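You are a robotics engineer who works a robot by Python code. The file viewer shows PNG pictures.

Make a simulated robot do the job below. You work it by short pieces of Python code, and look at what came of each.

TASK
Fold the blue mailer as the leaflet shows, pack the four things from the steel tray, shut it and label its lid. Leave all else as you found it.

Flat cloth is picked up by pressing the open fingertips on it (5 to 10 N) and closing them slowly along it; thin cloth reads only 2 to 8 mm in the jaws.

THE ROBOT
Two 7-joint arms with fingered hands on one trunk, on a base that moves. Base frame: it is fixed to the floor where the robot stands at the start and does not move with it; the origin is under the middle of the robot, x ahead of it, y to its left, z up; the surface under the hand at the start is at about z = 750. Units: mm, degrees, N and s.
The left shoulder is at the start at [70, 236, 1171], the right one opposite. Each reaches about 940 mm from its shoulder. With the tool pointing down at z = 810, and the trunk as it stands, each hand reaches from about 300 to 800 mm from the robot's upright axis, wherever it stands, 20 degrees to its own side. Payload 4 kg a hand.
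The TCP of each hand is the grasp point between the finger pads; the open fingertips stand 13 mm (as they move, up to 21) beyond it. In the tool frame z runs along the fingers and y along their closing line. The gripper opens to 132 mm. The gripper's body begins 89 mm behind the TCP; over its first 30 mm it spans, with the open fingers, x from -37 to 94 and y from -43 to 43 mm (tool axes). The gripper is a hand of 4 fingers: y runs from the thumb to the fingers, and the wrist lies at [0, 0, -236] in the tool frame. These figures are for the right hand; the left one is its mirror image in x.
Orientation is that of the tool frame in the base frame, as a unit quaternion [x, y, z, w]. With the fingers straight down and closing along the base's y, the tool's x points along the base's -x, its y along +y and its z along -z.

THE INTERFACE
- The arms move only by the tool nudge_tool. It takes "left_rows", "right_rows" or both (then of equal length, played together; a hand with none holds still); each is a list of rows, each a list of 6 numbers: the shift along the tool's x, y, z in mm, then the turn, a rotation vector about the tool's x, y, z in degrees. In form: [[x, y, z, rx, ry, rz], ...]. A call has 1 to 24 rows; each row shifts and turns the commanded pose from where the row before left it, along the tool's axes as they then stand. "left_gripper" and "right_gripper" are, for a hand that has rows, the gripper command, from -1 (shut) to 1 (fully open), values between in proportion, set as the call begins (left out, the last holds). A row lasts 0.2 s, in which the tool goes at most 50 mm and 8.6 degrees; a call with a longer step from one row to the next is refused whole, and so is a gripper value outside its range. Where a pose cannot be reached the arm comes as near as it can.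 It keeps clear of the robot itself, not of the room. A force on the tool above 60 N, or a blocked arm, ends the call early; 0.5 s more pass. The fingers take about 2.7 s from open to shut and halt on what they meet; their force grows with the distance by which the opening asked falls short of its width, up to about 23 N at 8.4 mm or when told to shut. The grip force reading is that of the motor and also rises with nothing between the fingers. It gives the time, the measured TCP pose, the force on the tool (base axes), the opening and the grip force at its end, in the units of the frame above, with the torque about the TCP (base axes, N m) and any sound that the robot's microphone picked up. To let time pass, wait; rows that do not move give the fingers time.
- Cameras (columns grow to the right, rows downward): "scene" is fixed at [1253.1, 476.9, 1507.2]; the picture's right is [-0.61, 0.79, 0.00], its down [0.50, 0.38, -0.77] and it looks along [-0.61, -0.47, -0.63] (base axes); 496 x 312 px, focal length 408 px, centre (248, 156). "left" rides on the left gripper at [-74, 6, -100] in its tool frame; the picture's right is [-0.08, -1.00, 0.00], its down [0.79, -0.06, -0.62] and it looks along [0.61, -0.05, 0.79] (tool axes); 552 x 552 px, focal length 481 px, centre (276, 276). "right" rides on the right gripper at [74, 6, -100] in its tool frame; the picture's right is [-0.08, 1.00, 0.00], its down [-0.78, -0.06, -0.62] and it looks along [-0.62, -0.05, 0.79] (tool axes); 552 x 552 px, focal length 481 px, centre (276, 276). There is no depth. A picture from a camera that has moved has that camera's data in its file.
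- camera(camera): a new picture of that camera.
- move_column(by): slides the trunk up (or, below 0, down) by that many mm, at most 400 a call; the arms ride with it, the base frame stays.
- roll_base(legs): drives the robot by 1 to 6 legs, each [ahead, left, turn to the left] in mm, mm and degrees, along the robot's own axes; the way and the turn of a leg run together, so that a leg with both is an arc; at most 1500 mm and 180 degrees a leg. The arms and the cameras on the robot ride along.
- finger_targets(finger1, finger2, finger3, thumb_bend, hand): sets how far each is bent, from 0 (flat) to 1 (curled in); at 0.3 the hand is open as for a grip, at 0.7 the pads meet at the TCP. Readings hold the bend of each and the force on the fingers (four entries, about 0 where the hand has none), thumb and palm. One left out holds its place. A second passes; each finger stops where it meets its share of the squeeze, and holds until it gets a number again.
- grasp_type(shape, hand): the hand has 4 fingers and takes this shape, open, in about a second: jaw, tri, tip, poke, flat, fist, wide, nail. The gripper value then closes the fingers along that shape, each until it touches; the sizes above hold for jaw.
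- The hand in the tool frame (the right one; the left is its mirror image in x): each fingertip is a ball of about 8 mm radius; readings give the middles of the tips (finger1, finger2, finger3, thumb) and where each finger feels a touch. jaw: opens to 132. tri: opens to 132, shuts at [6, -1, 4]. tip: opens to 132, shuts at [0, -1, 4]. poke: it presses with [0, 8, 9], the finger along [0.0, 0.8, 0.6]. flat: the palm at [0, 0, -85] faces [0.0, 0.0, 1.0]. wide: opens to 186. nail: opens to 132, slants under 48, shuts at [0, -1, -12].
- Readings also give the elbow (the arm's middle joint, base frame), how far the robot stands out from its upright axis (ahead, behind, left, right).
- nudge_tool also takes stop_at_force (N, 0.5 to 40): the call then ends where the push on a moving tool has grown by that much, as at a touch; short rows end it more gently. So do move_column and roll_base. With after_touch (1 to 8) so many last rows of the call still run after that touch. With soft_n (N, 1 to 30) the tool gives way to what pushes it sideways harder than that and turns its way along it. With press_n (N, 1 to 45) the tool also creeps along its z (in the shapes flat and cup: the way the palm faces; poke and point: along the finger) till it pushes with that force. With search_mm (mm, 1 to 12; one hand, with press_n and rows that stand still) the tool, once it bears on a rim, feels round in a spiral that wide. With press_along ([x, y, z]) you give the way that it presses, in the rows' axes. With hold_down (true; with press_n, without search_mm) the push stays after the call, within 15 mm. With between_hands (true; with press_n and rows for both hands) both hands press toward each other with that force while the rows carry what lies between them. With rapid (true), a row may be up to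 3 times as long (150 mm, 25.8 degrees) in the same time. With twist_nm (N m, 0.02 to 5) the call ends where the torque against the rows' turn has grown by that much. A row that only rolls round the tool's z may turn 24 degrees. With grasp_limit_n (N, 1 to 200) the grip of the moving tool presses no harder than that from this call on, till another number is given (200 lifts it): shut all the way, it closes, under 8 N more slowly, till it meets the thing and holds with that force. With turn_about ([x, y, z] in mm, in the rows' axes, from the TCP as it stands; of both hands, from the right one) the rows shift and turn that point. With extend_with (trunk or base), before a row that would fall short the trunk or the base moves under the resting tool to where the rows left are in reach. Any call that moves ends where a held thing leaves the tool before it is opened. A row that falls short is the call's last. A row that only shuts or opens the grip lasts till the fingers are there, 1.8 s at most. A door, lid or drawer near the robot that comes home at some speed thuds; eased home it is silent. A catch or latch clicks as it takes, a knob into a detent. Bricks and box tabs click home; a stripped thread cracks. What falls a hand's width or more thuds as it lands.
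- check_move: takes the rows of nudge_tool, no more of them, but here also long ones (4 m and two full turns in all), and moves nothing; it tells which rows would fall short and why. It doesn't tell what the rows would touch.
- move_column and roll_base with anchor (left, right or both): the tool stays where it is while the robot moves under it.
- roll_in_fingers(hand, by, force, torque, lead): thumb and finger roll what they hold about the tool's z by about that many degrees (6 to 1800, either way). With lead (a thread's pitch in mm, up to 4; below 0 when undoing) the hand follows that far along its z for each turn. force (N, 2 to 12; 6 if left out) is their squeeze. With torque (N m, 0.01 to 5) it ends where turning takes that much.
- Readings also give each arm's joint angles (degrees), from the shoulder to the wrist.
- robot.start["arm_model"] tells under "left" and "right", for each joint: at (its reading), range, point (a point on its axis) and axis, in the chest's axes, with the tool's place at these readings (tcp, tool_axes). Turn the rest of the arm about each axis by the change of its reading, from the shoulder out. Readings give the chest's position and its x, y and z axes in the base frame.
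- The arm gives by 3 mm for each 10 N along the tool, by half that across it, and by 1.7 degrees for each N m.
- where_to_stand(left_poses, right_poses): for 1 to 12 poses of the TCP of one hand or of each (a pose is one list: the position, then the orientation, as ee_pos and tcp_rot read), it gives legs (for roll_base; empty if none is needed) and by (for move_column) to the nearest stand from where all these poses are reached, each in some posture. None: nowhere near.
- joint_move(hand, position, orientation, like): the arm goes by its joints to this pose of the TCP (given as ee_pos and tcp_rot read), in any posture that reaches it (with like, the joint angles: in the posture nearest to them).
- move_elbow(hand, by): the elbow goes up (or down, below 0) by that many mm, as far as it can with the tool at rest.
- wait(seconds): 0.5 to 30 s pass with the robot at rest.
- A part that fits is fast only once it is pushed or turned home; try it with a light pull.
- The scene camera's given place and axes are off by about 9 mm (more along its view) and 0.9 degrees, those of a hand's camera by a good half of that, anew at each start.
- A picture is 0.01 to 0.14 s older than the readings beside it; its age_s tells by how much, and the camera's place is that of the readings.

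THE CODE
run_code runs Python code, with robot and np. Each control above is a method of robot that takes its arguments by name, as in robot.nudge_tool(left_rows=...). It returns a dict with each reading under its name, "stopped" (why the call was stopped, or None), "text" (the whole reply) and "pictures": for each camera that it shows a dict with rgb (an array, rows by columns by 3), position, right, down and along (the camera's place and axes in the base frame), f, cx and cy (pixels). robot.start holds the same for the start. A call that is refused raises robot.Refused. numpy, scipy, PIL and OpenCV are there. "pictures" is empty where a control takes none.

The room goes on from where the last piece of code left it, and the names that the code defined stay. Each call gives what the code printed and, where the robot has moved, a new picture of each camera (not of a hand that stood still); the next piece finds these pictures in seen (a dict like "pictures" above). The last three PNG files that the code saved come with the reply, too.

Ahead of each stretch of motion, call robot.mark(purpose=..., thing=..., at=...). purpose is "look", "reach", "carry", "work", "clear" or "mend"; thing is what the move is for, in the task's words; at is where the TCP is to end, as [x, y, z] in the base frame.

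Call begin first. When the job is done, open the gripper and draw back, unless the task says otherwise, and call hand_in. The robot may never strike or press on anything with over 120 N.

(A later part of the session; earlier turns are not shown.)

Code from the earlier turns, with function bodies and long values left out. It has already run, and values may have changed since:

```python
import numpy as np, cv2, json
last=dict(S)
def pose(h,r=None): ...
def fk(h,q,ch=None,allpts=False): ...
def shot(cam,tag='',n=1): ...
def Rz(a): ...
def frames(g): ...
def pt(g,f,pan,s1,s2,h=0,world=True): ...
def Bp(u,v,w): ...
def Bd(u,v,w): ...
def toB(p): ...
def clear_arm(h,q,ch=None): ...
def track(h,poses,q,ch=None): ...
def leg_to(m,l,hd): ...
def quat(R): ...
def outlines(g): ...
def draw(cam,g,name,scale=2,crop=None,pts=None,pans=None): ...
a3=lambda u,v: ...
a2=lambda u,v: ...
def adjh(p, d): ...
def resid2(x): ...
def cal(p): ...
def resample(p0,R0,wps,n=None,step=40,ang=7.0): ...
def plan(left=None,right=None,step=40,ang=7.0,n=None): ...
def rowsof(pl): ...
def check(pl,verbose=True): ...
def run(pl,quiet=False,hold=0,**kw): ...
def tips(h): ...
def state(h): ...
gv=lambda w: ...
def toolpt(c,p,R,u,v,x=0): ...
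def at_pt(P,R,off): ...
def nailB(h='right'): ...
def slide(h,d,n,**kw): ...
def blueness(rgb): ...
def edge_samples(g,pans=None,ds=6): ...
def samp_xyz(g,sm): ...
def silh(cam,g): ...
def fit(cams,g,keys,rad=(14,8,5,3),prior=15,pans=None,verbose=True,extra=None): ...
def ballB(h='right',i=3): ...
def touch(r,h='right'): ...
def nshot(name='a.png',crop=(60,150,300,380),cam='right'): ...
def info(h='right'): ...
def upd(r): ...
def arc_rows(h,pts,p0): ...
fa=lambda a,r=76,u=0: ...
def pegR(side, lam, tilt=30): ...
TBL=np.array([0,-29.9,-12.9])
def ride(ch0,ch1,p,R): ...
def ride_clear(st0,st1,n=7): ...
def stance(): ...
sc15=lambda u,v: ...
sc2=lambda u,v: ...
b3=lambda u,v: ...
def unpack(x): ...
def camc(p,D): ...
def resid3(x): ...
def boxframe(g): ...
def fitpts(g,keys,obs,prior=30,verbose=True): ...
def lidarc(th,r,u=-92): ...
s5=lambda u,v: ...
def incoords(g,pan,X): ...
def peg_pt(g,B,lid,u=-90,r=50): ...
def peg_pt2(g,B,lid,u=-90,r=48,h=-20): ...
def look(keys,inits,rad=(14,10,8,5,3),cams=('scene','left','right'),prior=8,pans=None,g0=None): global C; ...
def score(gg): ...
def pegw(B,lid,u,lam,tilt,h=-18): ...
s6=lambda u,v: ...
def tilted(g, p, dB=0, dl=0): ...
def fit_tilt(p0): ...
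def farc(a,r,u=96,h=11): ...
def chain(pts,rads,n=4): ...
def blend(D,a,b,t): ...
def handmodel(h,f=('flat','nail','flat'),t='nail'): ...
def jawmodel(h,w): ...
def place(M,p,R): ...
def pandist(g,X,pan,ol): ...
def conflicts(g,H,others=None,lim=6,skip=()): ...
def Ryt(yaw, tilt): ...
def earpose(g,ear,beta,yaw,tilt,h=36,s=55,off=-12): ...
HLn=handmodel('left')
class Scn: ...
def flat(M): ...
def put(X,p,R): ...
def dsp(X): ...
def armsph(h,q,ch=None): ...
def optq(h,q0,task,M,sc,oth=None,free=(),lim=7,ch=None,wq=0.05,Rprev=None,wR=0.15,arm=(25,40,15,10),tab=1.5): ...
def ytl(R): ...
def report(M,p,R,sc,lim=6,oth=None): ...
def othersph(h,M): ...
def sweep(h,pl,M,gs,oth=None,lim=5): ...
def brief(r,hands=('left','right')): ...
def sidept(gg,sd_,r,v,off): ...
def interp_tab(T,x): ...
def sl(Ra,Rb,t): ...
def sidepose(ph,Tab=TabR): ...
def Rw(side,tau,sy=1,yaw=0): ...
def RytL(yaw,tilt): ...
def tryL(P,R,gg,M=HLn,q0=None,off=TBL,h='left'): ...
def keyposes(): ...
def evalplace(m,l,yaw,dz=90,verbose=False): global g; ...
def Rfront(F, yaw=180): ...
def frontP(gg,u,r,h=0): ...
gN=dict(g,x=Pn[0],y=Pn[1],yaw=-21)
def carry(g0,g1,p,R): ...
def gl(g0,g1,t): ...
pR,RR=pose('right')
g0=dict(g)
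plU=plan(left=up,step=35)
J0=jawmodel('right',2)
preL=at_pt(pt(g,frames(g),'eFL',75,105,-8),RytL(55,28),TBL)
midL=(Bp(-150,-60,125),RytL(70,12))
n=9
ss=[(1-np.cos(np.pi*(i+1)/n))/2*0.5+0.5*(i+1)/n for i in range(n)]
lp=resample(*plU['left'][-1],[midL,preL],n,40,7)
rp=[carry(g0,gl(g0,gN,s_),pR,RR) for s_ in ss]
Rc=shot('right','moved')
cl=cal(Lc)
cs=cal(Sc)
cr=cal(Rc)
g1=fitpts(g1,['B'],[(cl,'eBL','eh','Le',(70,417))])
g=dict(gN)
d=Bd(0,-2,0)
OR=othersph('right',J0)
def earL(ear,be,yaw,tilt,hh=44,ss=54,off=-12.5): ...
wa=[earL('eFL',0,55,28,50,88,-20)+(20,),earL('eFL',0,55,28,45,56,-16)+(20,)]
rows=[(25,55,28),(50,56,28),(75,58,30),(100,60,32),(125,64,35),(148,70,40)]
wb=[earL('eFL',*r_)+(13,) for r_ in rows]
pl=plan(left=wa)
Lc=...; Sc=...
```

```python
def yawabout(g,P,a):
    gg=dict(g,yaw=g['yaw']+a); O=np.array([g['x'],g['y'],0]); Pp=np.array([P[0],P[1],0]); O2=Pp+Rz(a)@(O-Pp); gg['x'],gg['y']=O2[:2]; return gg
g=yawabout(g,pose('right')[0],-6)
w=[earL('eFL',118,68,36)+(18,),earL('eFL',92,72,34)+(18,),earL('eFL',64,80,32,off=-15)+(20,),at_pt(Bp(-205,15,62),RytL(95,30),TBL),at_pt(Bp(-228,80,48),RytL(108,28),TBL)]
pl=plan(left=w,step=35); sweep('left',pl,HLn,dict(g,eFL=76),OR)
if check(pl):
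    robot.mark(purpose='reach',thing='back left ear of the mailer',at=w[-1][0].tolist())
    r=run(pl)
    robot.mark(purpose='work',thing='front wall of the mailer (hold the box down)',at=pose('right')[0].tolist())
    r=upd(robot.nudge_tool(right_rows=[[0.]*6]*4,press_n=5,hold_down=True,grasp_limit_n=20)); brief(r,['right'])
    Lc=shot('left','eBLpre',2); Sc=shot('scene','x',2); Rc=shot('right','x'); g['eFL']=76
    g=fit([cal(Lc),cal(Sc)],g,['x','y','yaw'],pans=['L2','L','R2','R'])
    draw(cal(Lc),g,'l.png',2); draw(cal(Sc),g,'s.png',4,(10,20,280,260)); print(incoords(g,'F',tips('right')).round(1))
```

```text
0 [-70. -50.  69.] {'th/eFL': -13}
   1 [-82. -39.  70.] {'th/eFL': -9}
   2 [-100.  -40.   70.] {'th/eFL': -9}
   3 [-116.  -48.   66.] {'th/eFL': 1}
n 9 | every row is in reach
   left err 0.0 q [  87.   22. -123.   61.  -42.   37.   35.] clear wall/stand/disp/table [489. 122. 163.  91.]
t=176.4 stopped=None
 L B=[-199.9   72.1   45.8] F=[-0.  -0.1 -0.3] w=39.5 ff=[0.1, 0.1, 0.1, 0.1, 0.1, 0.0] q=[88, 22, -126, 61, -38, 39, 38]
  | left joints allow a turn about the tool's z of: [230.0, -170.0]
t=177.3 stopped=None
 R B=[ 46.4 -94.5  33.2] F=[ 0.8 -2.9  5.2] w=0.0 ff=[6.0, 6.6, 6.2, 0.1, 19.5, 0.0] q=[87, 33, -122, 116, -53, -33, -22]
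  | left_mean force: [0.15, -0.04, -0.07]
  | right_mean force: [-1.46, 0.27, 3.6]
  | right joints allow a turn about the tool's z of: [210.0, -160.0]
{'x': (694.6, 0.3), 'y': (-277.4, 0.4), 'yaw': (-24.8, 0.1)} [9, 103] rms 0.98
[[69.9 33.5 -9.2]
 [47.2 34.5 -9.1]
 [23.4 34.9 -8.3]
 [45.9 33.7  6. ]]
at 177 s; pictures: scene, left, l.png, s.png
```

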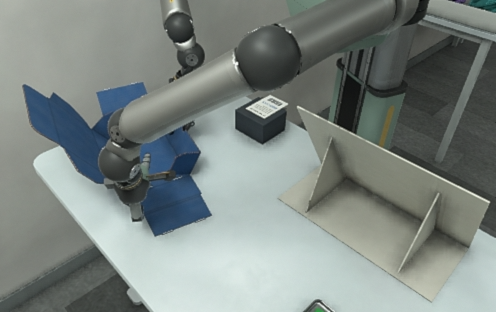

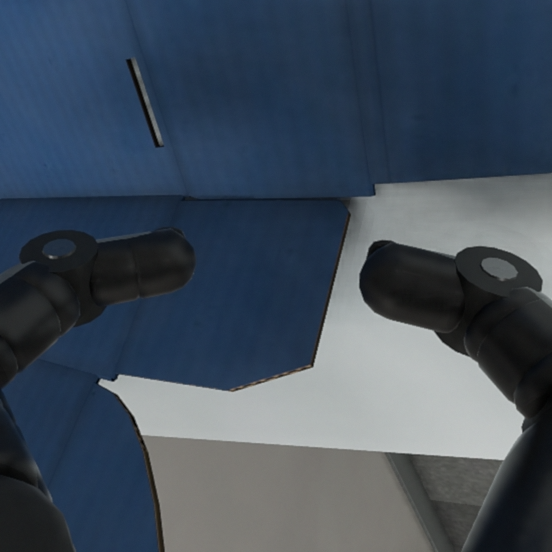

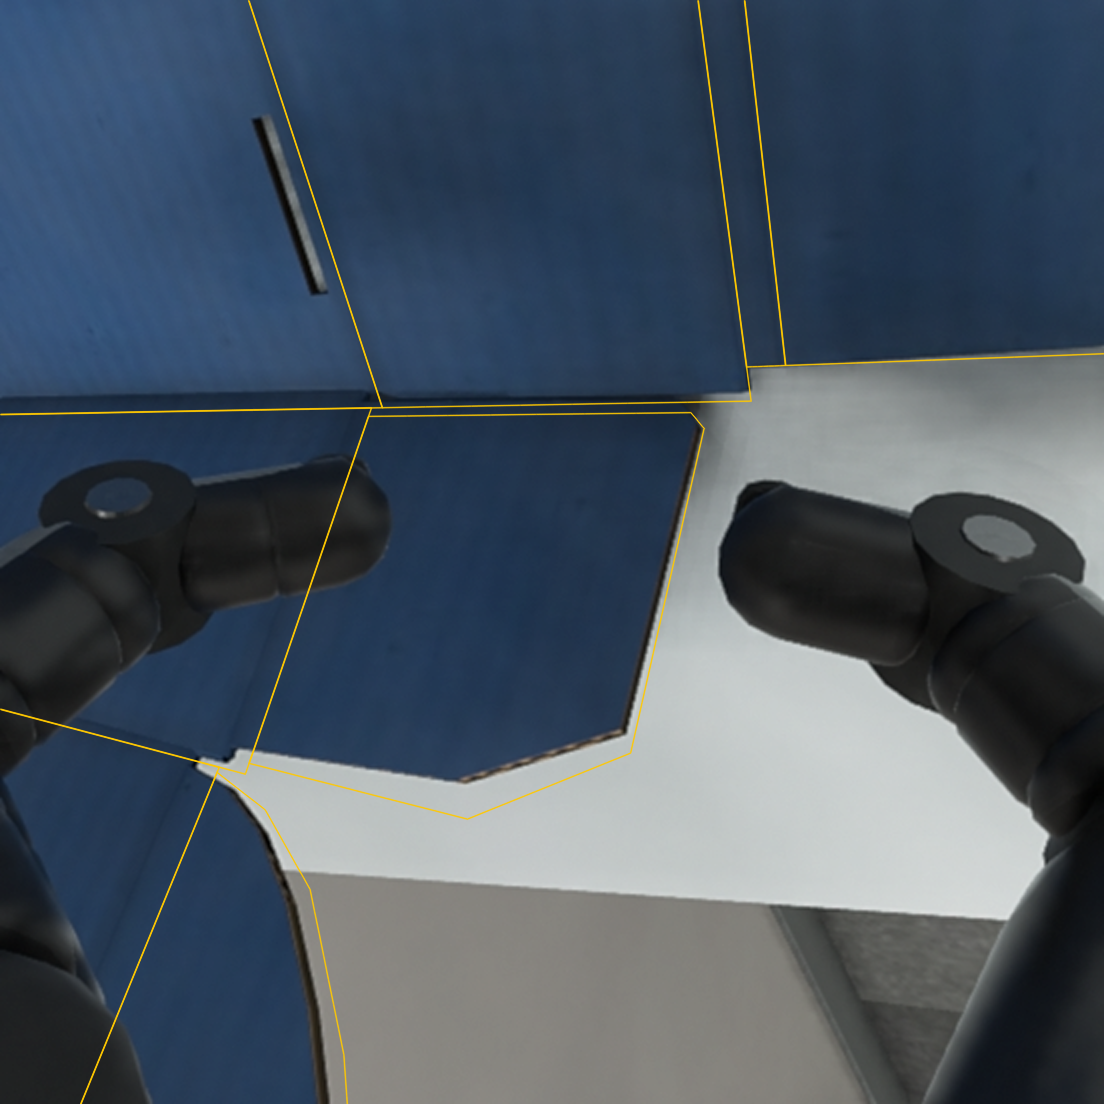

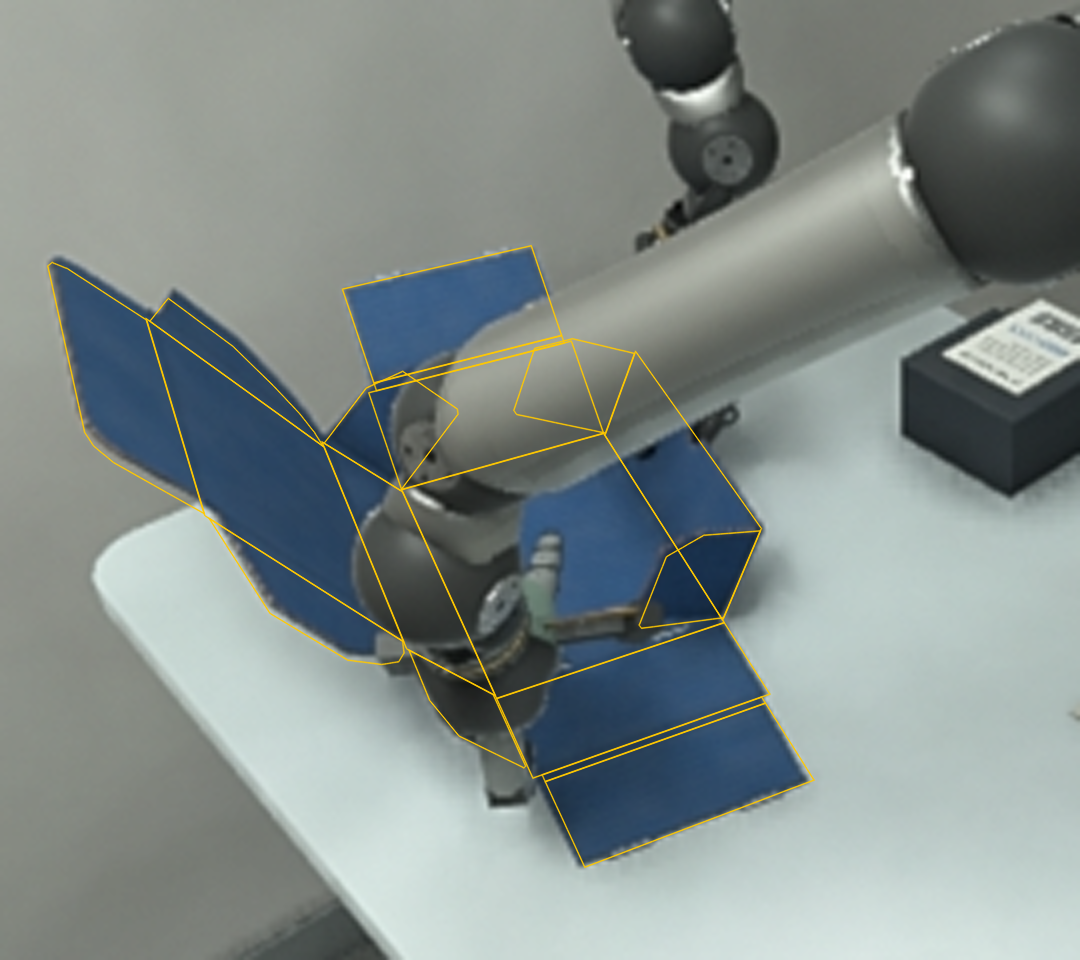

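```python
OR=othersph('right',J0)
q=np.array(last['left_joint angles']); Rp=pose('left')[1]; wA=[]; f_=frames(g)
for hh,ss,off in [(42,89,-12),(42,76,-16),(42,58,-15)]:
    P=pt(g,f_,'eBL',hh,ss,off); sc=Scn(g)
    q,c=optq('left',q,lambda p,R:(p+R@TBL-P)*2,HLn,sc,OR,free=[('th',slice(0,3),['eBL'])],Rprev=Rp,lim=5,wR=0.12)
    p,R=fk('left',q); Rp=R; wA.append((p,R,20)); print(round(c,1),toB(P).round(),np.linalg.norm(p+R@TBL-P).round(1),q.round(),*ytl(R),report(HLn,p,R,sc,oth=OR),clear_arm('left',q).round())
sol=[]
for be,hh,ss,B in [(25,42,56,55),(50,42,55,57),(75,40,55,58),(100,40,53,59),(125,40,51,59),(142,40,50,58),(155,40,50,57)]:
    gg=dict(g,eBL=be,B=B); P=pt(gg,frames(gg),'eBL',hh,ss,-13); sc=Scn(gg)
    q,c=optq('left',q,lambda p,R:(p+R@TBL-P)*2,HLn,sc,OR,free=[('th',slice(0,4),['eBL'])],Rprev=Rp)
    p,R=fk('left',q); Rp=R; sol.append((p,R,13)); print(be,round(c,1),toB(P).round(),np.linalg.norm(p+R@TBL-P).round(1),q.round(),*ytl(R),report(HLn,p,R,sc,oth=OR),clear_arm('left',q).round())
pl=plan(left=wA); sweep('left',pl,HLn,g,OR); check(plan(left=wA+sol))
```

```text
0.3 [-212.  114.   27.] 0.0 [  84.   17. -127.   52.  -35.   39.   38.] z [ 0.5 -0.1 -0.9] y [ 0.8 -0.3  0.5] {} [537. 147. 381.  70.]
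0.0 [-199.  117.   24.] 0.0 [  83.   16. -127.   51.  -34.   38.   38.] z [ 0.5 -0.1 -0.9] y [ 0.8 -0.3  0.5] {'f2/eBL': 5, 'th/eBL': 5} [524. 144. 378.  67.]
0.0 [-181.  116.   25.] 0.0 [  83.   14. -126.   50.  -34.   38.   39.] z [ 0.5 -0.1 -0.9] y [ 0.8 -0.3  0.5] {'th/eBL': 4} [508. 143. 371.  68.]
25 0.2 [-179.   94.   41.] 0.0 [  86.   17. -125.   58.  -36.   36.   41.] z [ 0.5 -0.1 -0.9] y [ 0.8 -0.3  0.5] {'th/eBL': 2} [511. 153. 355.  84.]
50 0.1 [-168.   74.   54.] 0.0 [  88.   18. -124.   64.  -38.   34.   42.] z [ 0.5 -0.1 -0.9] y [ 0.8 -0.3  0.5] {'th/eBL': 2} [505. 159. 337.  97.]
75 0.0 [-150.   58.   60.] 0.0 [  88.   18. -122.   67.  -39.   32.   44.] z [ 0.5 -0.2 -0.9] y [ 0.8 -0.3  0.5] {'th/eBL': 2} [491. 161. 320. 103.]
100 0.0 [-126.   53.   62.] 0.0 [  88.   16. -121.   67.  -39.   32.   46.] z [ 0.5 -0.2 -0.9] y [ 0.8 -0.3  0.5] {'th/eBL': 2} [471. 160. 309. 105.]
125 0.0 [-104.   58.   60.] 0.0 [  87.   13. -121.   64.  -38.   31.   47.] z [ 0.5 -0.2 -0.9] y [ 0.8 -0.3  0.5] {'th/eBL': 2} [449. 157. 306. 103.]
142 0.0 [-91.  66.  56.] 0.0 [  86.   11. -121.   61.  -38.   32.   47.] z [ 0.5 -0.1 -0.9] y [ 0.8 -0.3  0.5] {'th/eBL': 2} [435. 154. 308.  99.]
155 1.3 [-83.  74.  51.] 0.1 [  86.    8. -120.   59.  -40.   26.   53.] z [ 0.4 -0.1 -0.9] y [ 0.9 -0.2  0.4] {'th/eBL': 2} [420. 152. 302.  95.]
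   2 [-167.  107.   27.] {'th/eBL': 4}
   3 [-150.  106.   27.] {'th/eBL': 4}
n 16 | every row is in reach
   left err 0.0 q [  82.    9. -112.   57.  -47.   23.   47.] clear wall/stand/disp/table [420. 141. 302.  68.]
at 177 s; pictures: scene
```

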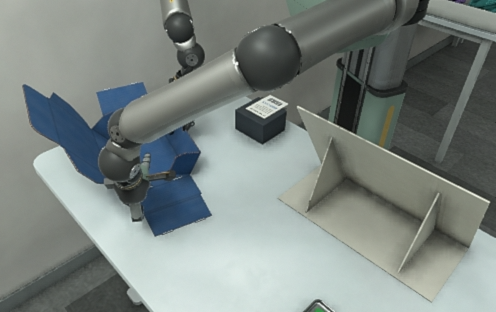

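```python
robot.mark(purpose='work',thing='back left ear of the mailer',at=sol[-1][0].tolist())
r=run(plan(left=wA+sol[:6])); info('left'); info('right')
gg=dict(g,eBL=142,B=58); Lc=shot('left','eBL',2); Sc=shot('scene','x',2); draw(cal(Lc),gg,'l.png',2); draw(cal(Sc),gg,'s.png',4,(10,20,280,260))
```

```text
t=181.5 stopped=None
 L B=[-61.6  52.4  61.7] F=[-0.1 -0.6  0.3] w=39.5 ff=[0.0, 0.1, 0.0, 0.0, 0.7, 0.0] q=[86, 12, -120, 63, -38, 31, 46]
  | left joints allow a turn about the tool's z of: [240.0, -160.0]
F [-0.1 -0.6  0.3] ff [0.0, 0.1, 0.0, 0.0, 0.7, 0.0] thumb [-90.6  63.3  58.5] tool [ -0.3 -28.6 -12.3] touch-rel [None, None, None, [5.8, 6.2, 9.2]]
F [ 1.1 -1.2  4.8] ff [6.4, 6.7, 5.8, 0.1, 20.7, 0.1] thumb [ 46.5 -87.7  33.1] tool [  0.1 -10.7   3.7] touch-rel [[0.1, -4.5, -2.9], [-0.3, -5.6, -1.1], [-0.1, -5.3, -1.2], [-0.6, 7.3, -0.3]]
at 182 s; pictures: scene, left, l.png, s.png
```

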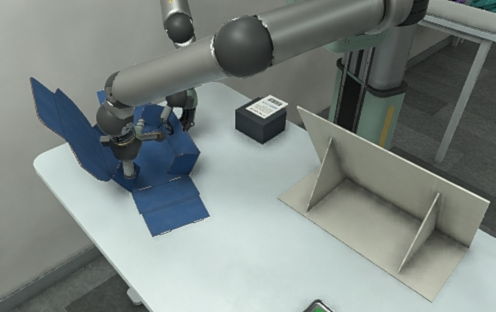

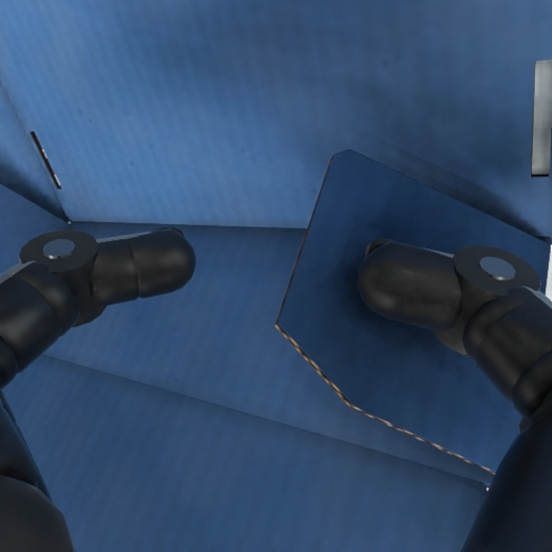

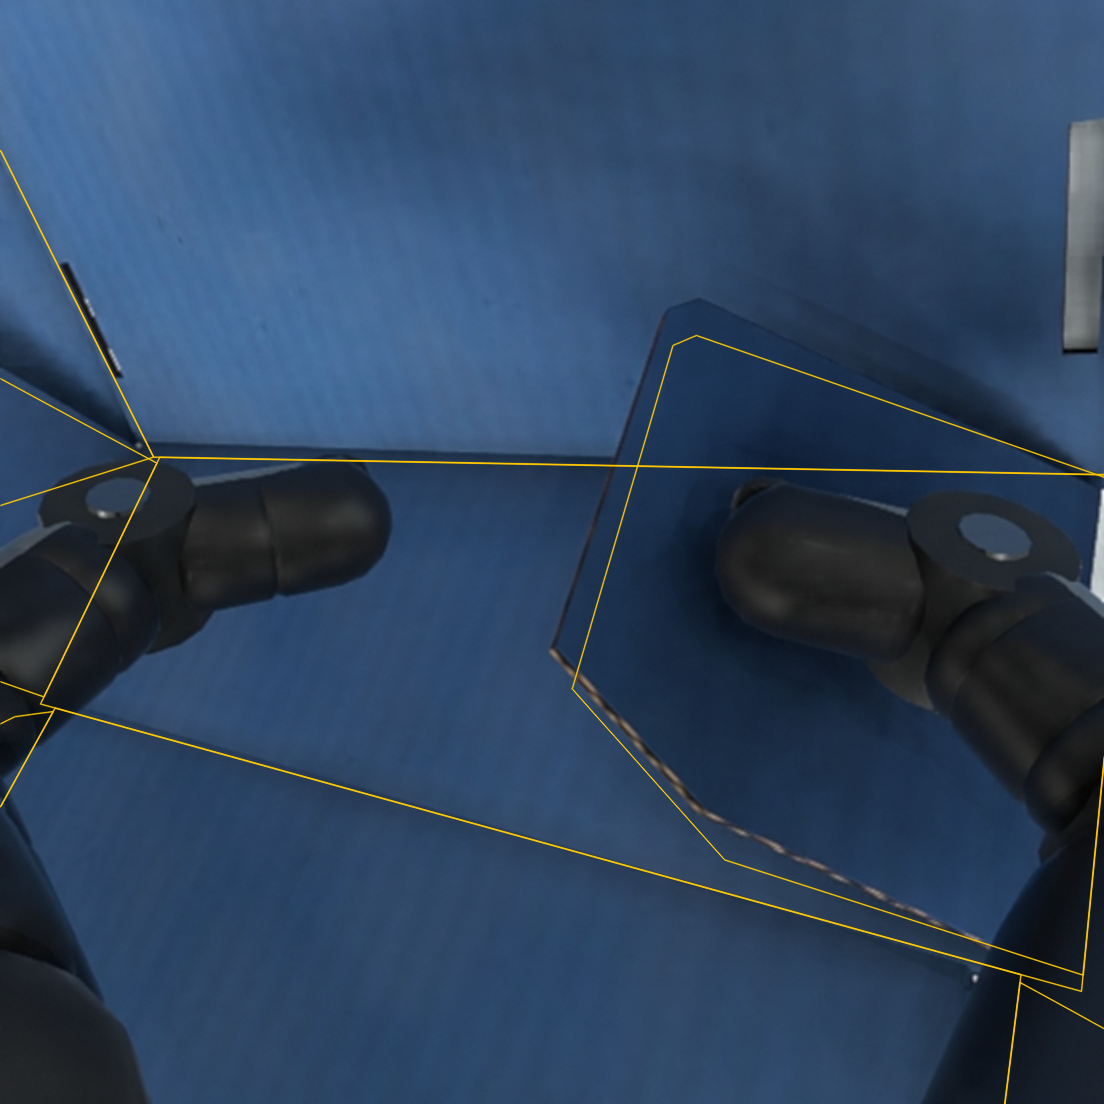

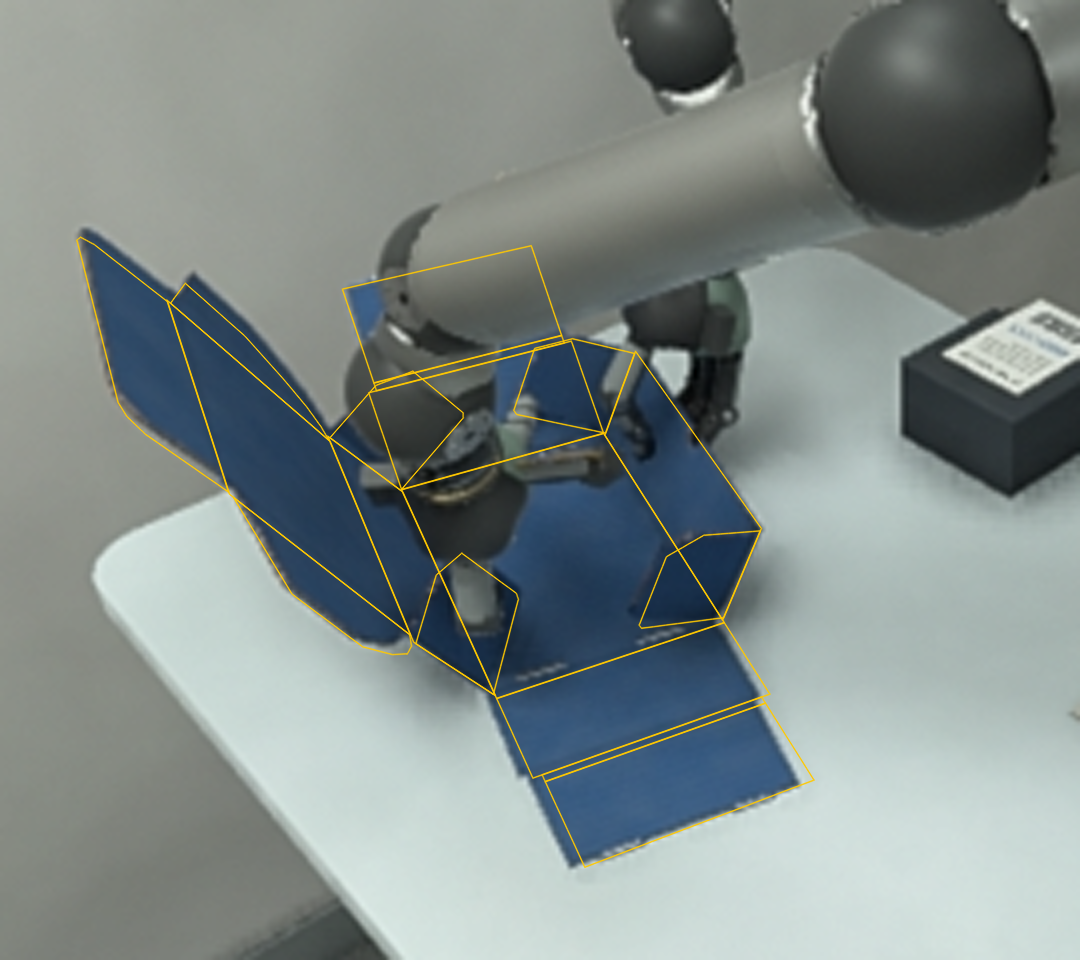

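```python
g=yawabout(g,pose('right')[0],-1.5); g['B']=58
Rcur=pose('left')[1]
def eb(be,R,off=-13,hh=40,ss=50):
    gg=dict(g,eBL=be); return at_pt(pt(gg,frames(gg),'eBL',hh,ss,off),R,TBL)
pl=plan(left=[eb(156,Rcur)+(9,)]); print(report(HLn,*pl['left'][-1],Scn(dict(g,eBL=156))))
def tipg(g,roll,pitch):
    gg=dict(g,roll=roll,pitch=-pitch); O0=pt(g,frames(g),'base',g['a'],g['b']); O1=pt(gg,frames(gg),'base',g['a'],g['b']); d=O0-O1
    gg.update(x=gg['x']+d[0],y=gg['y']+d[1],z=gg['z']+d[2]); return gg
gT=tipg(dict(g,eBL=76,B=54),4,4); print('tip corners',[toB(pt(gT,frames(gT),'L2',v,g['Hi'])).round() for v in(-73,-35,73)])
Rp_=RytL(86,31)
w=[eb(122,sl(Rcur,Rp_,0.1))+(18,),eb(95,sl(Rcur,Rp_,0.2))+(18,),eb(68,sl(Rcur,Rp_,0.3),-15)+(20,),at_pt(Bp(-240,15,76),sl(Rcur,Rp_,0.7),TBL),at_pt(Bp(-308,-30,45),Rp_,TBL),at_pt(Bp(-306,-35,19),Rp_,TBL)+(20,)]
robot.mark(purpose='work',thing='back left ear of the mailer',at=pl['left'][-1][0].tolist())
r=run(pl); info('left')
pl=plan(left=w,step=35); sweep('left',pl,HLn,dict(g,eBL=76),OR); check(pl)
print('with tipped box',report(HLn,*w[-1][:2],Scn(gT),10),report(HLn,*at_pt(Bp(-262,-35,17),Rp_,TBL),Scn(gT),10))
```

```text
{'th/eBL': 2}
tip corners [array([-285.,  -71.,   39.]), array([-285.,  -33.,   37.]), array([-285.,   75.,   29.])]
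t=182.6 stopped=None
 L B=[-50.6  62.4  54.9] F=[ 0.1 -0.7  0.9] w=39.6 ff=[0.0, 0.0, 0.0, 0.0, 0.6, 0.0] q=[85, 8, -121, 56, -38, 34, 45]
  | left joints allow a turn about the tool's z of: [240.0, -180.0]
F [ 0.1 -0.7  0.9] ff [0.0, 0.0, 0.0, 0.0, 0.6, 0.0] thumb [-81.1  73.2  51.3] tool [  0.  -30.  -12.6] touch-rel [None, None, None, [6.1, -1.8, 9.0]]
   0 [-66.  55.  60.] {'th/eBL': -12}
   1 [-82.  49.  64.] {'th/eBL': -12}
   2 [-100.   49.   64.] {'th/eBL': -11}
   3 [-117.   56.   61.] {'th/eBL': 3}
n 11 | every row is in reach
   left err 0.0 q [  78.   52. -113.   95.  -35.   11.   49.] clear wall/stand/disp/table [436. 139. 304.  61.]
with tipped box {'f2/L2': 4} {'f1/eFL': 7, 'f2/L': 8, 'f2/L1': 6, 'f2/L2': 6, 'th/L2': 2}
at 183 s; pictures: scene, left
```

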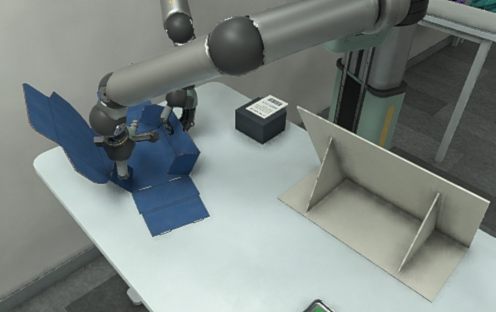

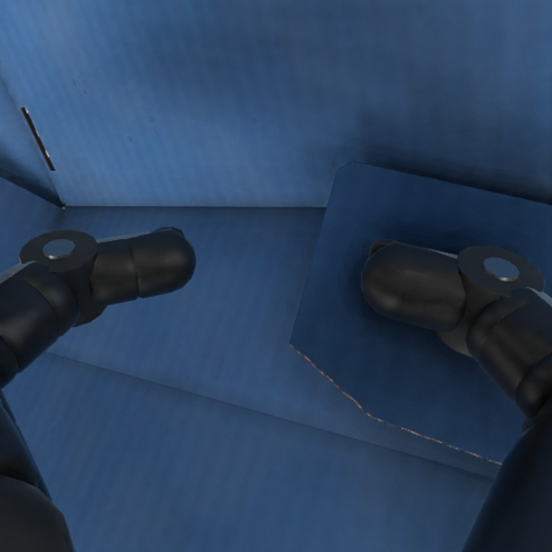

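```python
Rp_=RytL(86,33)
w=[eb(122,sl(Rcur,Rp_,0.1))+(18,),eb(95,sl(Rcur,Rp_,0.2))+(18,),eb(68,sl(Rcur,Rp_,0.3),-15)+(20,),at_pt(Bp(-240,15,76),sl(Rcur,Rp_,0.7),TBL),at_pt(Bp(-308,-28,48),Rp_,TBL),at_pt(Bp(-308,-30,21),Rp_,TBL)+(20,)]
pl=plan(left=w,step=35); n=len(pl['left']); pR,RR=pose('right'); gflat=dict(g,eBL=76,B=55); pRflat=(pR,RR)
ts=[0]*(n-5)+[.15,.4,.7,.92,1]
pl['right']=[carry(gflat,tipg(gflat,3.8*t,3.5*t),pR,RR) for t in ts]
pl['right']=[(p+np.array([0,0,1.0])*t,R) for (p,R),t in zip(pl['right'],ts)]
if check(pl):
    robot.mark(purpose='reach',thing='left side wall of the mailer',at=w[-1][0].tolist())
    r=run(pl); g=gflat; gT=tipg(g,3.8,3.5)
    Lc=shot('left','tipL',2); Sc=shot('scene','x',2); draw(cal(Lc),gT,'l.png',2); draw(cal(Sc),gT,'s.png',4,(10,20,280,260)); info('left')
```

```text
n 11 | every row is in reach
   left err 0.0 q [  78.   53. -112.   94.  -34.   13.   48.] clear wall/stand/disp/table [436. 138. 308.  63.]
   right err 0.0 q [  85.   39. -115.  116.  -55.  -27.  -27.] clear wall/stand/disp/table [ 78. 321. 122.  80.]
t=186.0 stopped=None
 L B=[-276.   -28.3   25.6] F=[ 0.1 -0.3 -1.3] w=39.6 ff=[0.0, 0.0, 0.0, 0.1, 0.0, 0.1] q=[82, 52, -120, 95, -29, 14, 51]
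 R B=[ 49.8 -99.2  49.2] F=[-0.6  0.   0.1] w=0.0 ff=[5.7, 6.5, 6.4, 0.1, 18.5, 0.0] q=[89, 37, -120, 116, -51, -26, -26]
  | left joints allow a turn about the tool's z of: [230.0, -130.0]
  | right joints allow a turn about the tool's z of: [210.0, -150.0]
F [ 0.1 -0.3 -1.3] ff [0.0, 0.0, 0.0, 0.1, 0.0, 0.1] thumb [-307.2  -30.3   19.9] tool [  0.1 -29.4 -12.1] touch-rel [None, None, None, None]
at 186 s; pictures: scene, right, left, l.png, s.png
```

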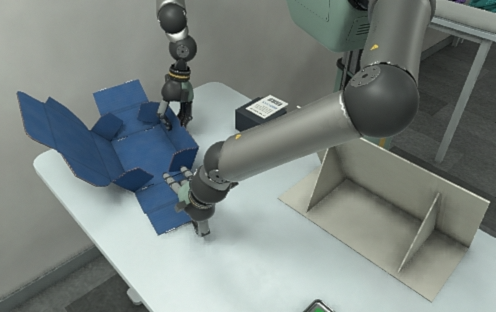

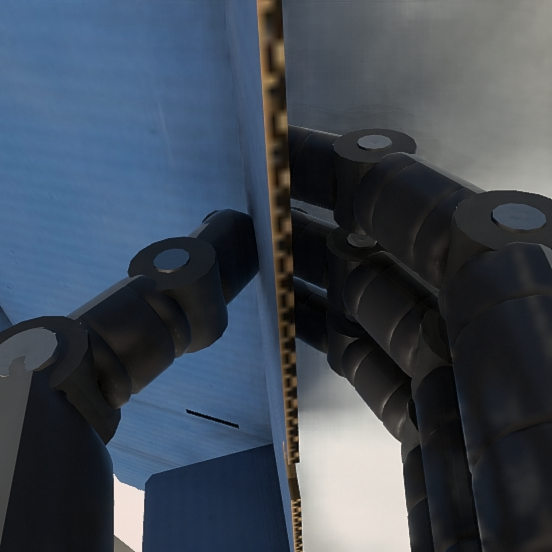

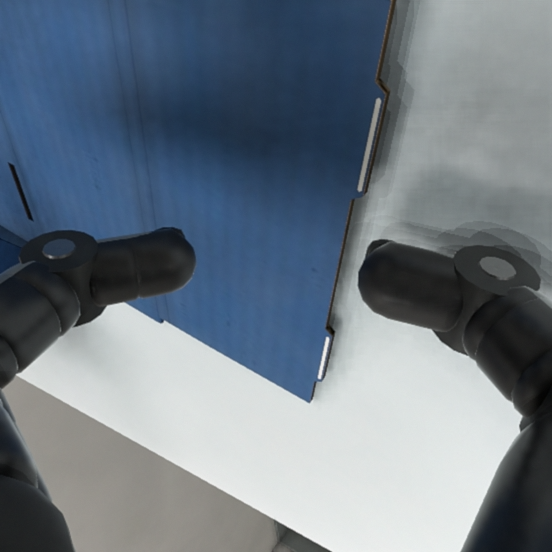

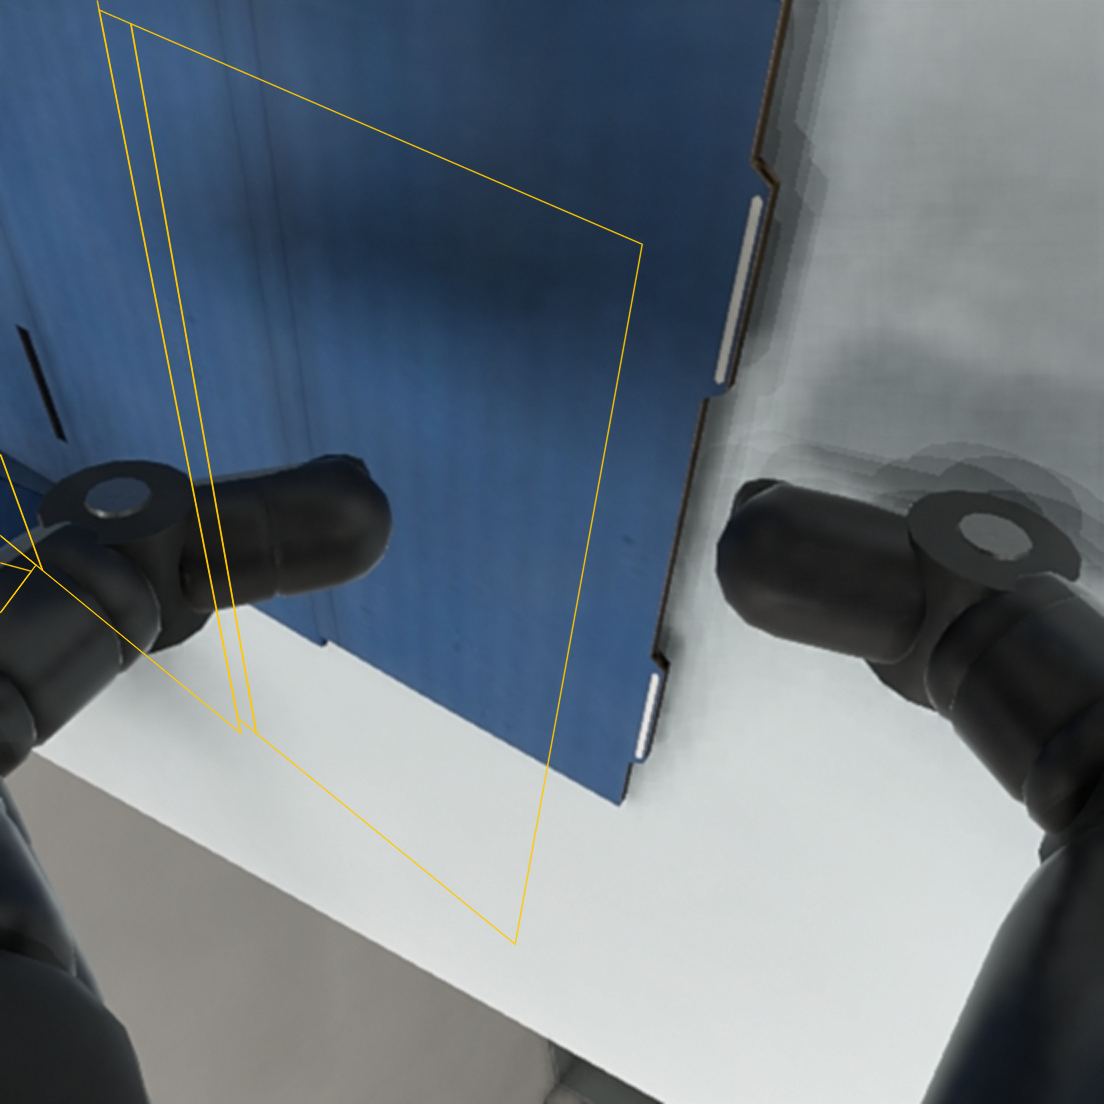

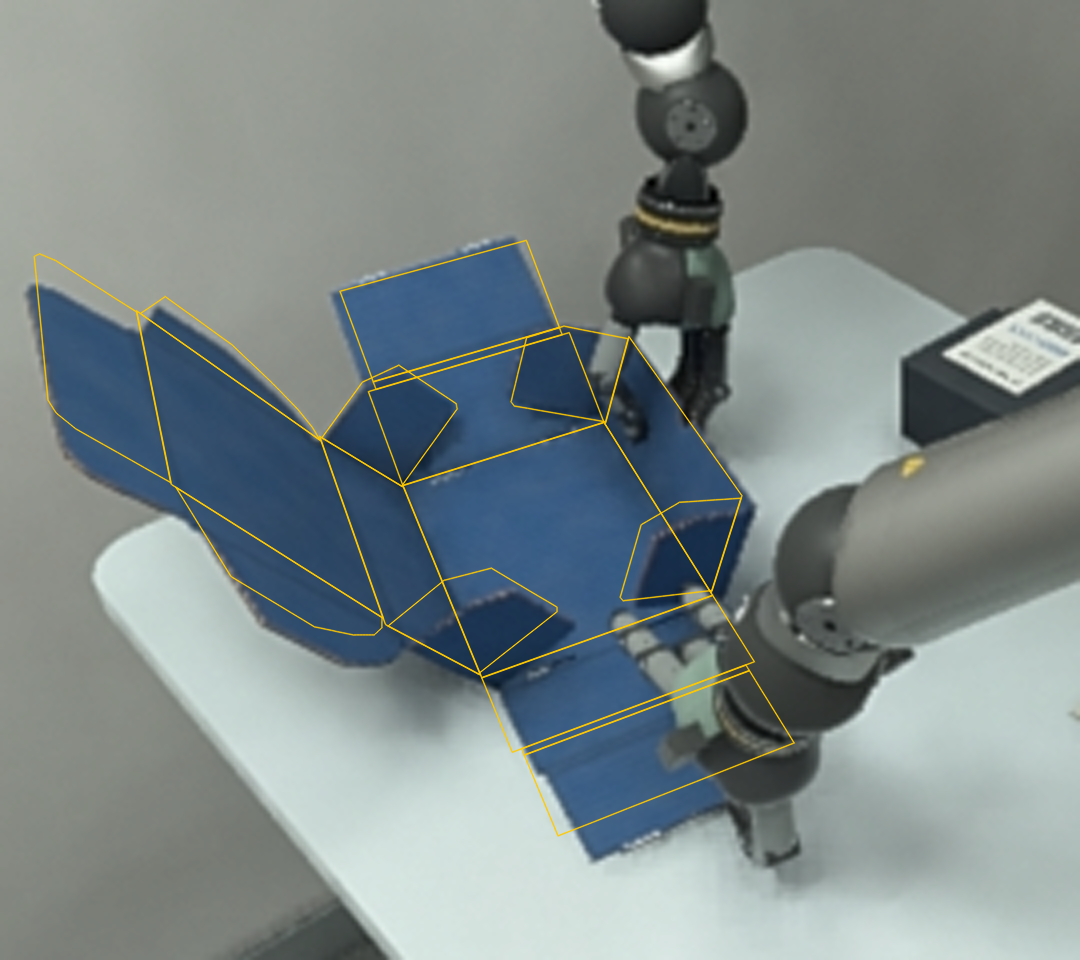

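```python
cl=cal(Lc); cs=cal(Sc); cr=cal(Rc if False else shot('right','tip'))
s_=lambda x,y:(10+x/4,20+y/4)
obs=[(cl,'L2','bi','Hi',(311,402)),(cl,'L','b','Hs',(163,322)),(cl,'L2',-26.5,'Hi',(352,199)),(cl,'L2',26.5,'Hi',(328,328)),(cl,'L2',-55,'Hi',(377,79)),
 (cs,'L2','bi','Hi',s_(593,860)),(cs,'R2','bi','Hi',s_(331,294)),(cs,'R2','-bi','Hi',s_(513,237)),(cs,'F','-af','H',s_(756,506)),(cs,'F','af','H',s_(627,337)),(cs,'base','-a','b',s_(497,684)),(cs,'base','a','b',s_(402,482))]
g2=fitpts(gT,['x','y','z','yaw','roll','pitch','L','F','R'],obs)
print('corners',[(pt(g2,frames(g2),*a)[2]-750).round(1) for a in[('base',g['a'],g['b']),('base',g['a'],-g['b']),('base',-g['a'],g['b']),('base',-g['a'],-g['b']),('L2',73,75),('L2',-73,75)]])
print(toB(pt(g2,frames(g2),'base',0,0)),incoords(g2,'F',tips('right')).round(1))
draw(cl,g2,'l.png',2); draw(cs,g2,'s.png',4,(10,20,280,260)); draw(cr,g2,'r.png',2)
```

```text
{'x': (691.2, 1.0), 'y': (-277.8, 1.0), 'z': (760.2, 2.6), 'yaw': (-23.9, 0.3), 'roll': (-0.2, 1.0), 'pitch': (-4.2, 0.7), 'L': (-1.0, 1.6), 'F': (64.1, 1.7), 'R': (37.5, 4.6)} rms 1.32
corners [np.float64(4.9), np.float64(16.5), np.float64(4.0), np.float64(15.6), np.float64(1.1), np.float64(11.7)]
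[-0.7 -4.2  8.5] [[69.1 33.2 -8.6]
 [46.5 34.3 -8.8]
 [22.2 36.4 -8.8]
 [46.  34.3  7.1]]
at 186 s; pictures: l.png, s.png, r.png
```

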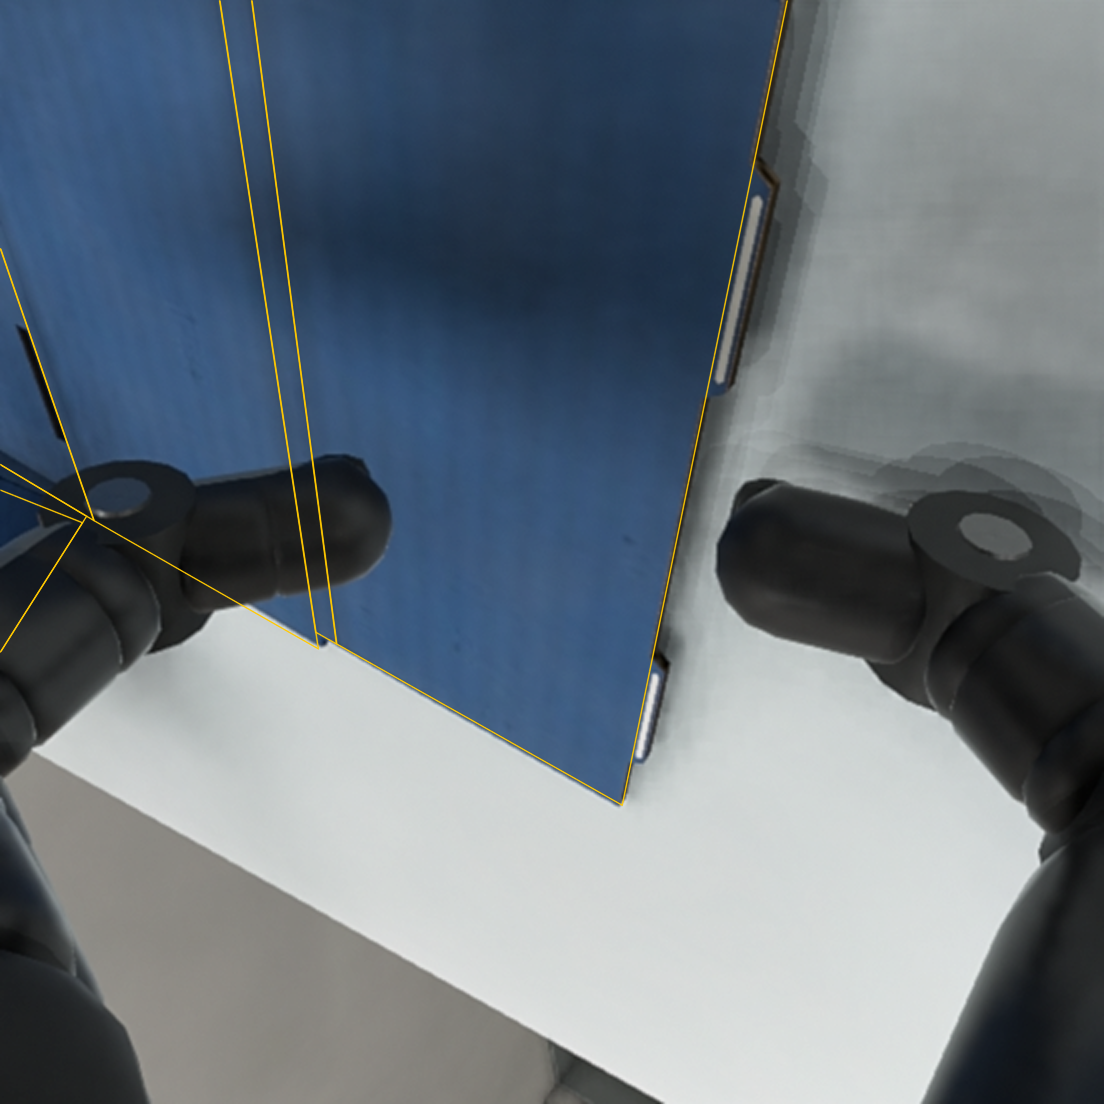

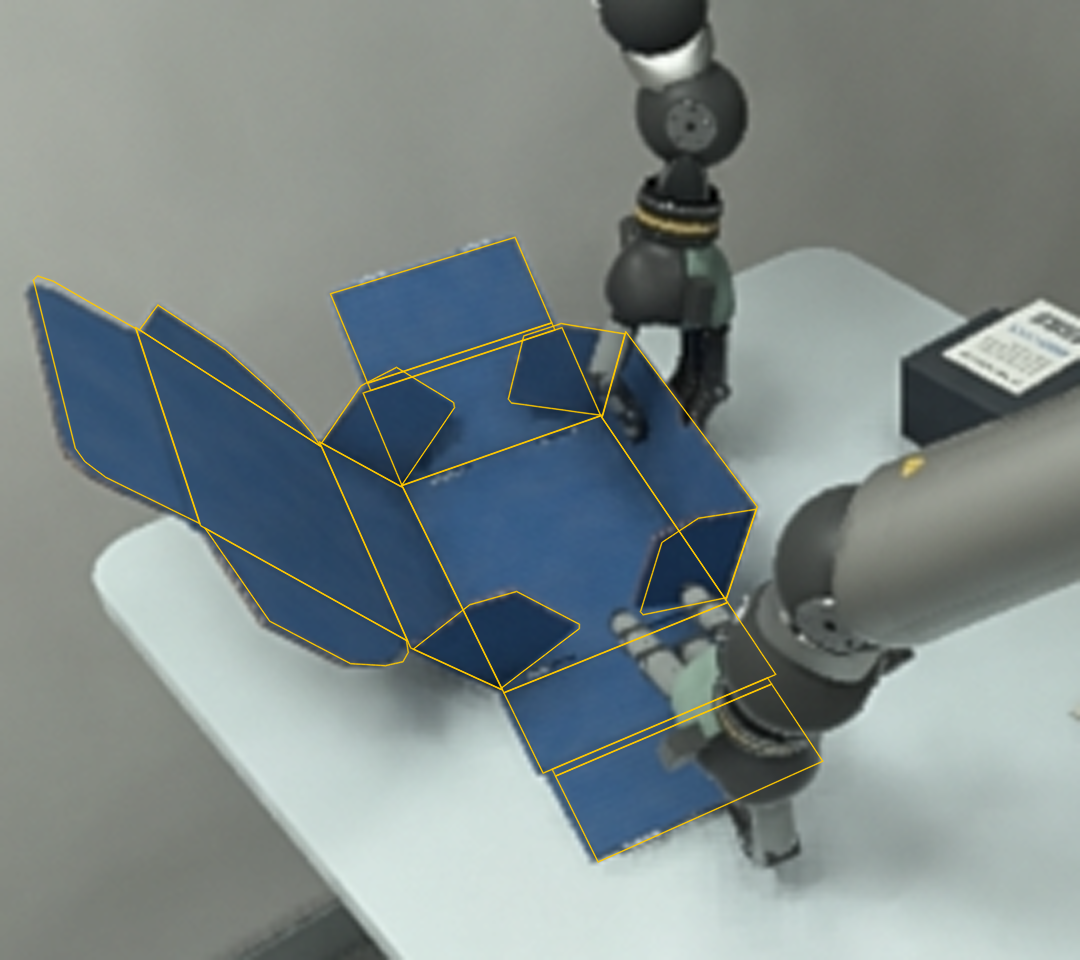

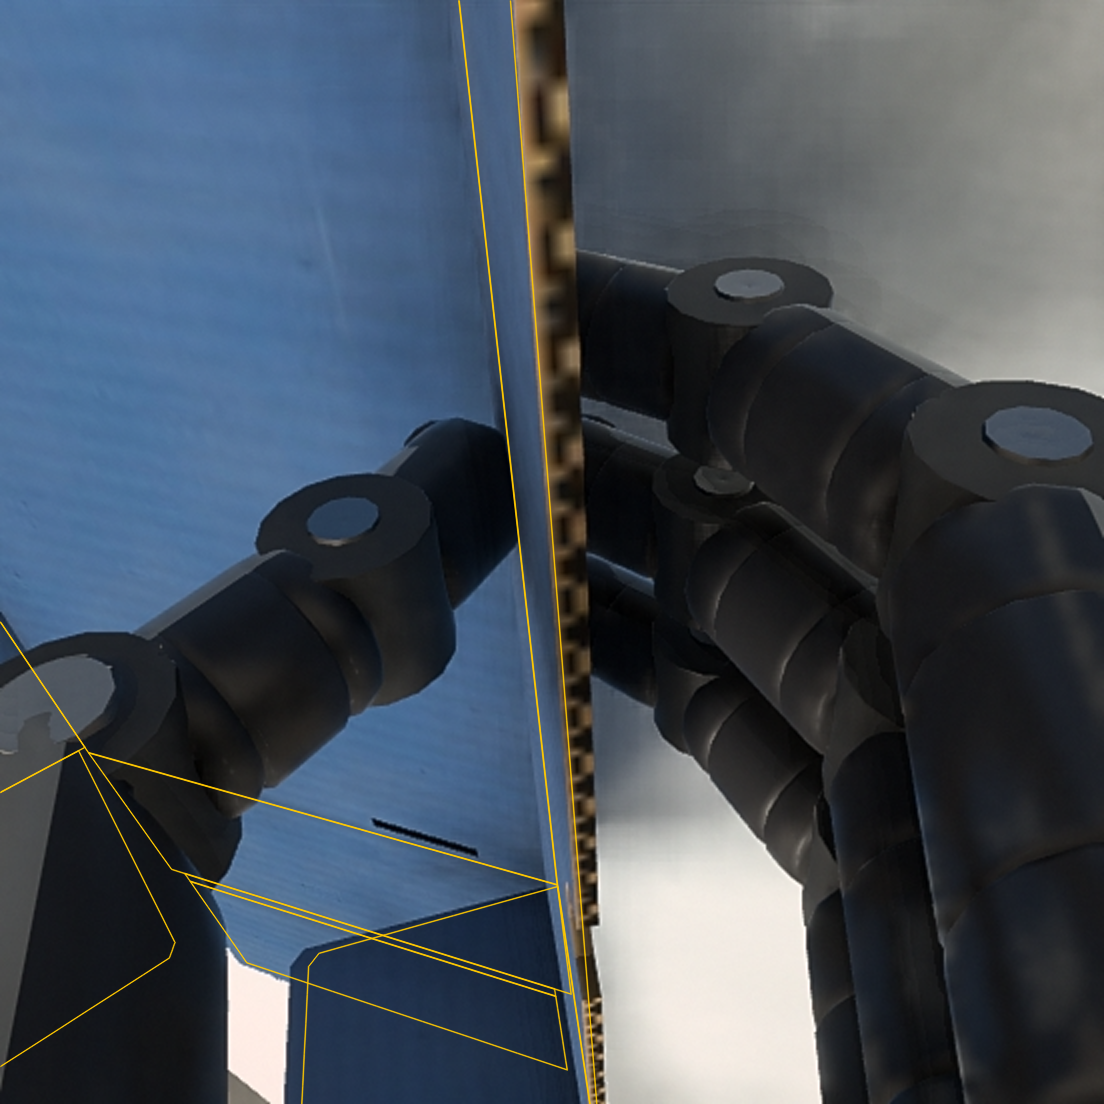

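```python
g=dict(g,x=g2['x'],y=g2['y'],yaw=g2['yaw'],L=0,R=42,F=64)
gA=tipg(g,0,5); gB=tipg(g,0,15); pR,RR=pose('right')
rp=[carry(gA,tipg(g,0,5+10*t),pR,RR) for t in(.15,.45,.75,.95,1)]
lp=resample(*pose('left'),[at_pt(Bp(-305,-44,18),RytL(86,33),TBL)],5)
pl={'left':lp,'right':rp}
print(report(HLn,*lp[-1],Scn(gB),10),report(HLn,*at_pt(Bp(-268,-44,18),RytL(86,33),TBL),Scn(gB),10))
if check(pl):
    robot.mark(purpose='work',thing='mailer (tip it so the left side wall lifts)',at=rp[-1][0].tolist())
    r=run(pl)
    Lc=shot('left','tipL',2); Sc=shot('scene','x',2); draw(cal(Lc),gB,'l.png',2); draw(cal(Sc),gB,'s.png',4,(0,20,270,260)); info('left')
```

```text
{'f2/L2': 7} {'f2/L1': 9, 'f2/L2': 7, 'f3/eFL': 8, 'th/L2': 3}
n 5 | every row is in reach
   left err 0.0 q [  78.   56. -115.  100.  -30.    8.   51.] clear wall/stand/disp/table [673. 140. 285.  60.]
   right err 0.0 q [  92.   34. -116.  109.  -59.   -9.  -25.] clear wall/stand/disp/table [ 84. 344. 137. 103.]
t=187.5 stopped=None
 L B=[-270.7  -41.8   24.3] F=[ 0.3  0.  -0.1] w=39.6 ff=[0.0, 0.1, 0.0, 0.1, 0.0, 0.0] q=[81, 55, -120, 102, -28, 8, 53]
 R B=[ 47.3 -85.5  78.7] F=[1.  0.3 0.1] w=0.0 ff=[5.4, 6.7, 6.3, 0.0, 18.1, 0.0] q=[93, 34, -116, 110, -59, -8, -25]
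  | left joints allow a turn about the tool's z of: [230.0, -130.0]
  | right joints allow a turn about the tool's z of: [200.0, -150.0]
F [ 0.3  0.  -0.1] ff [0.0, 0.1, 0.0, 0.1, 0.0, 0.0] thumb [-301.8  -43.9   18.5] tool [  0.1 -29.4 -12.1] touch-rel [None, None, None, None]
at 187 s; pictures: scene, right, left, l.png, s.png
```

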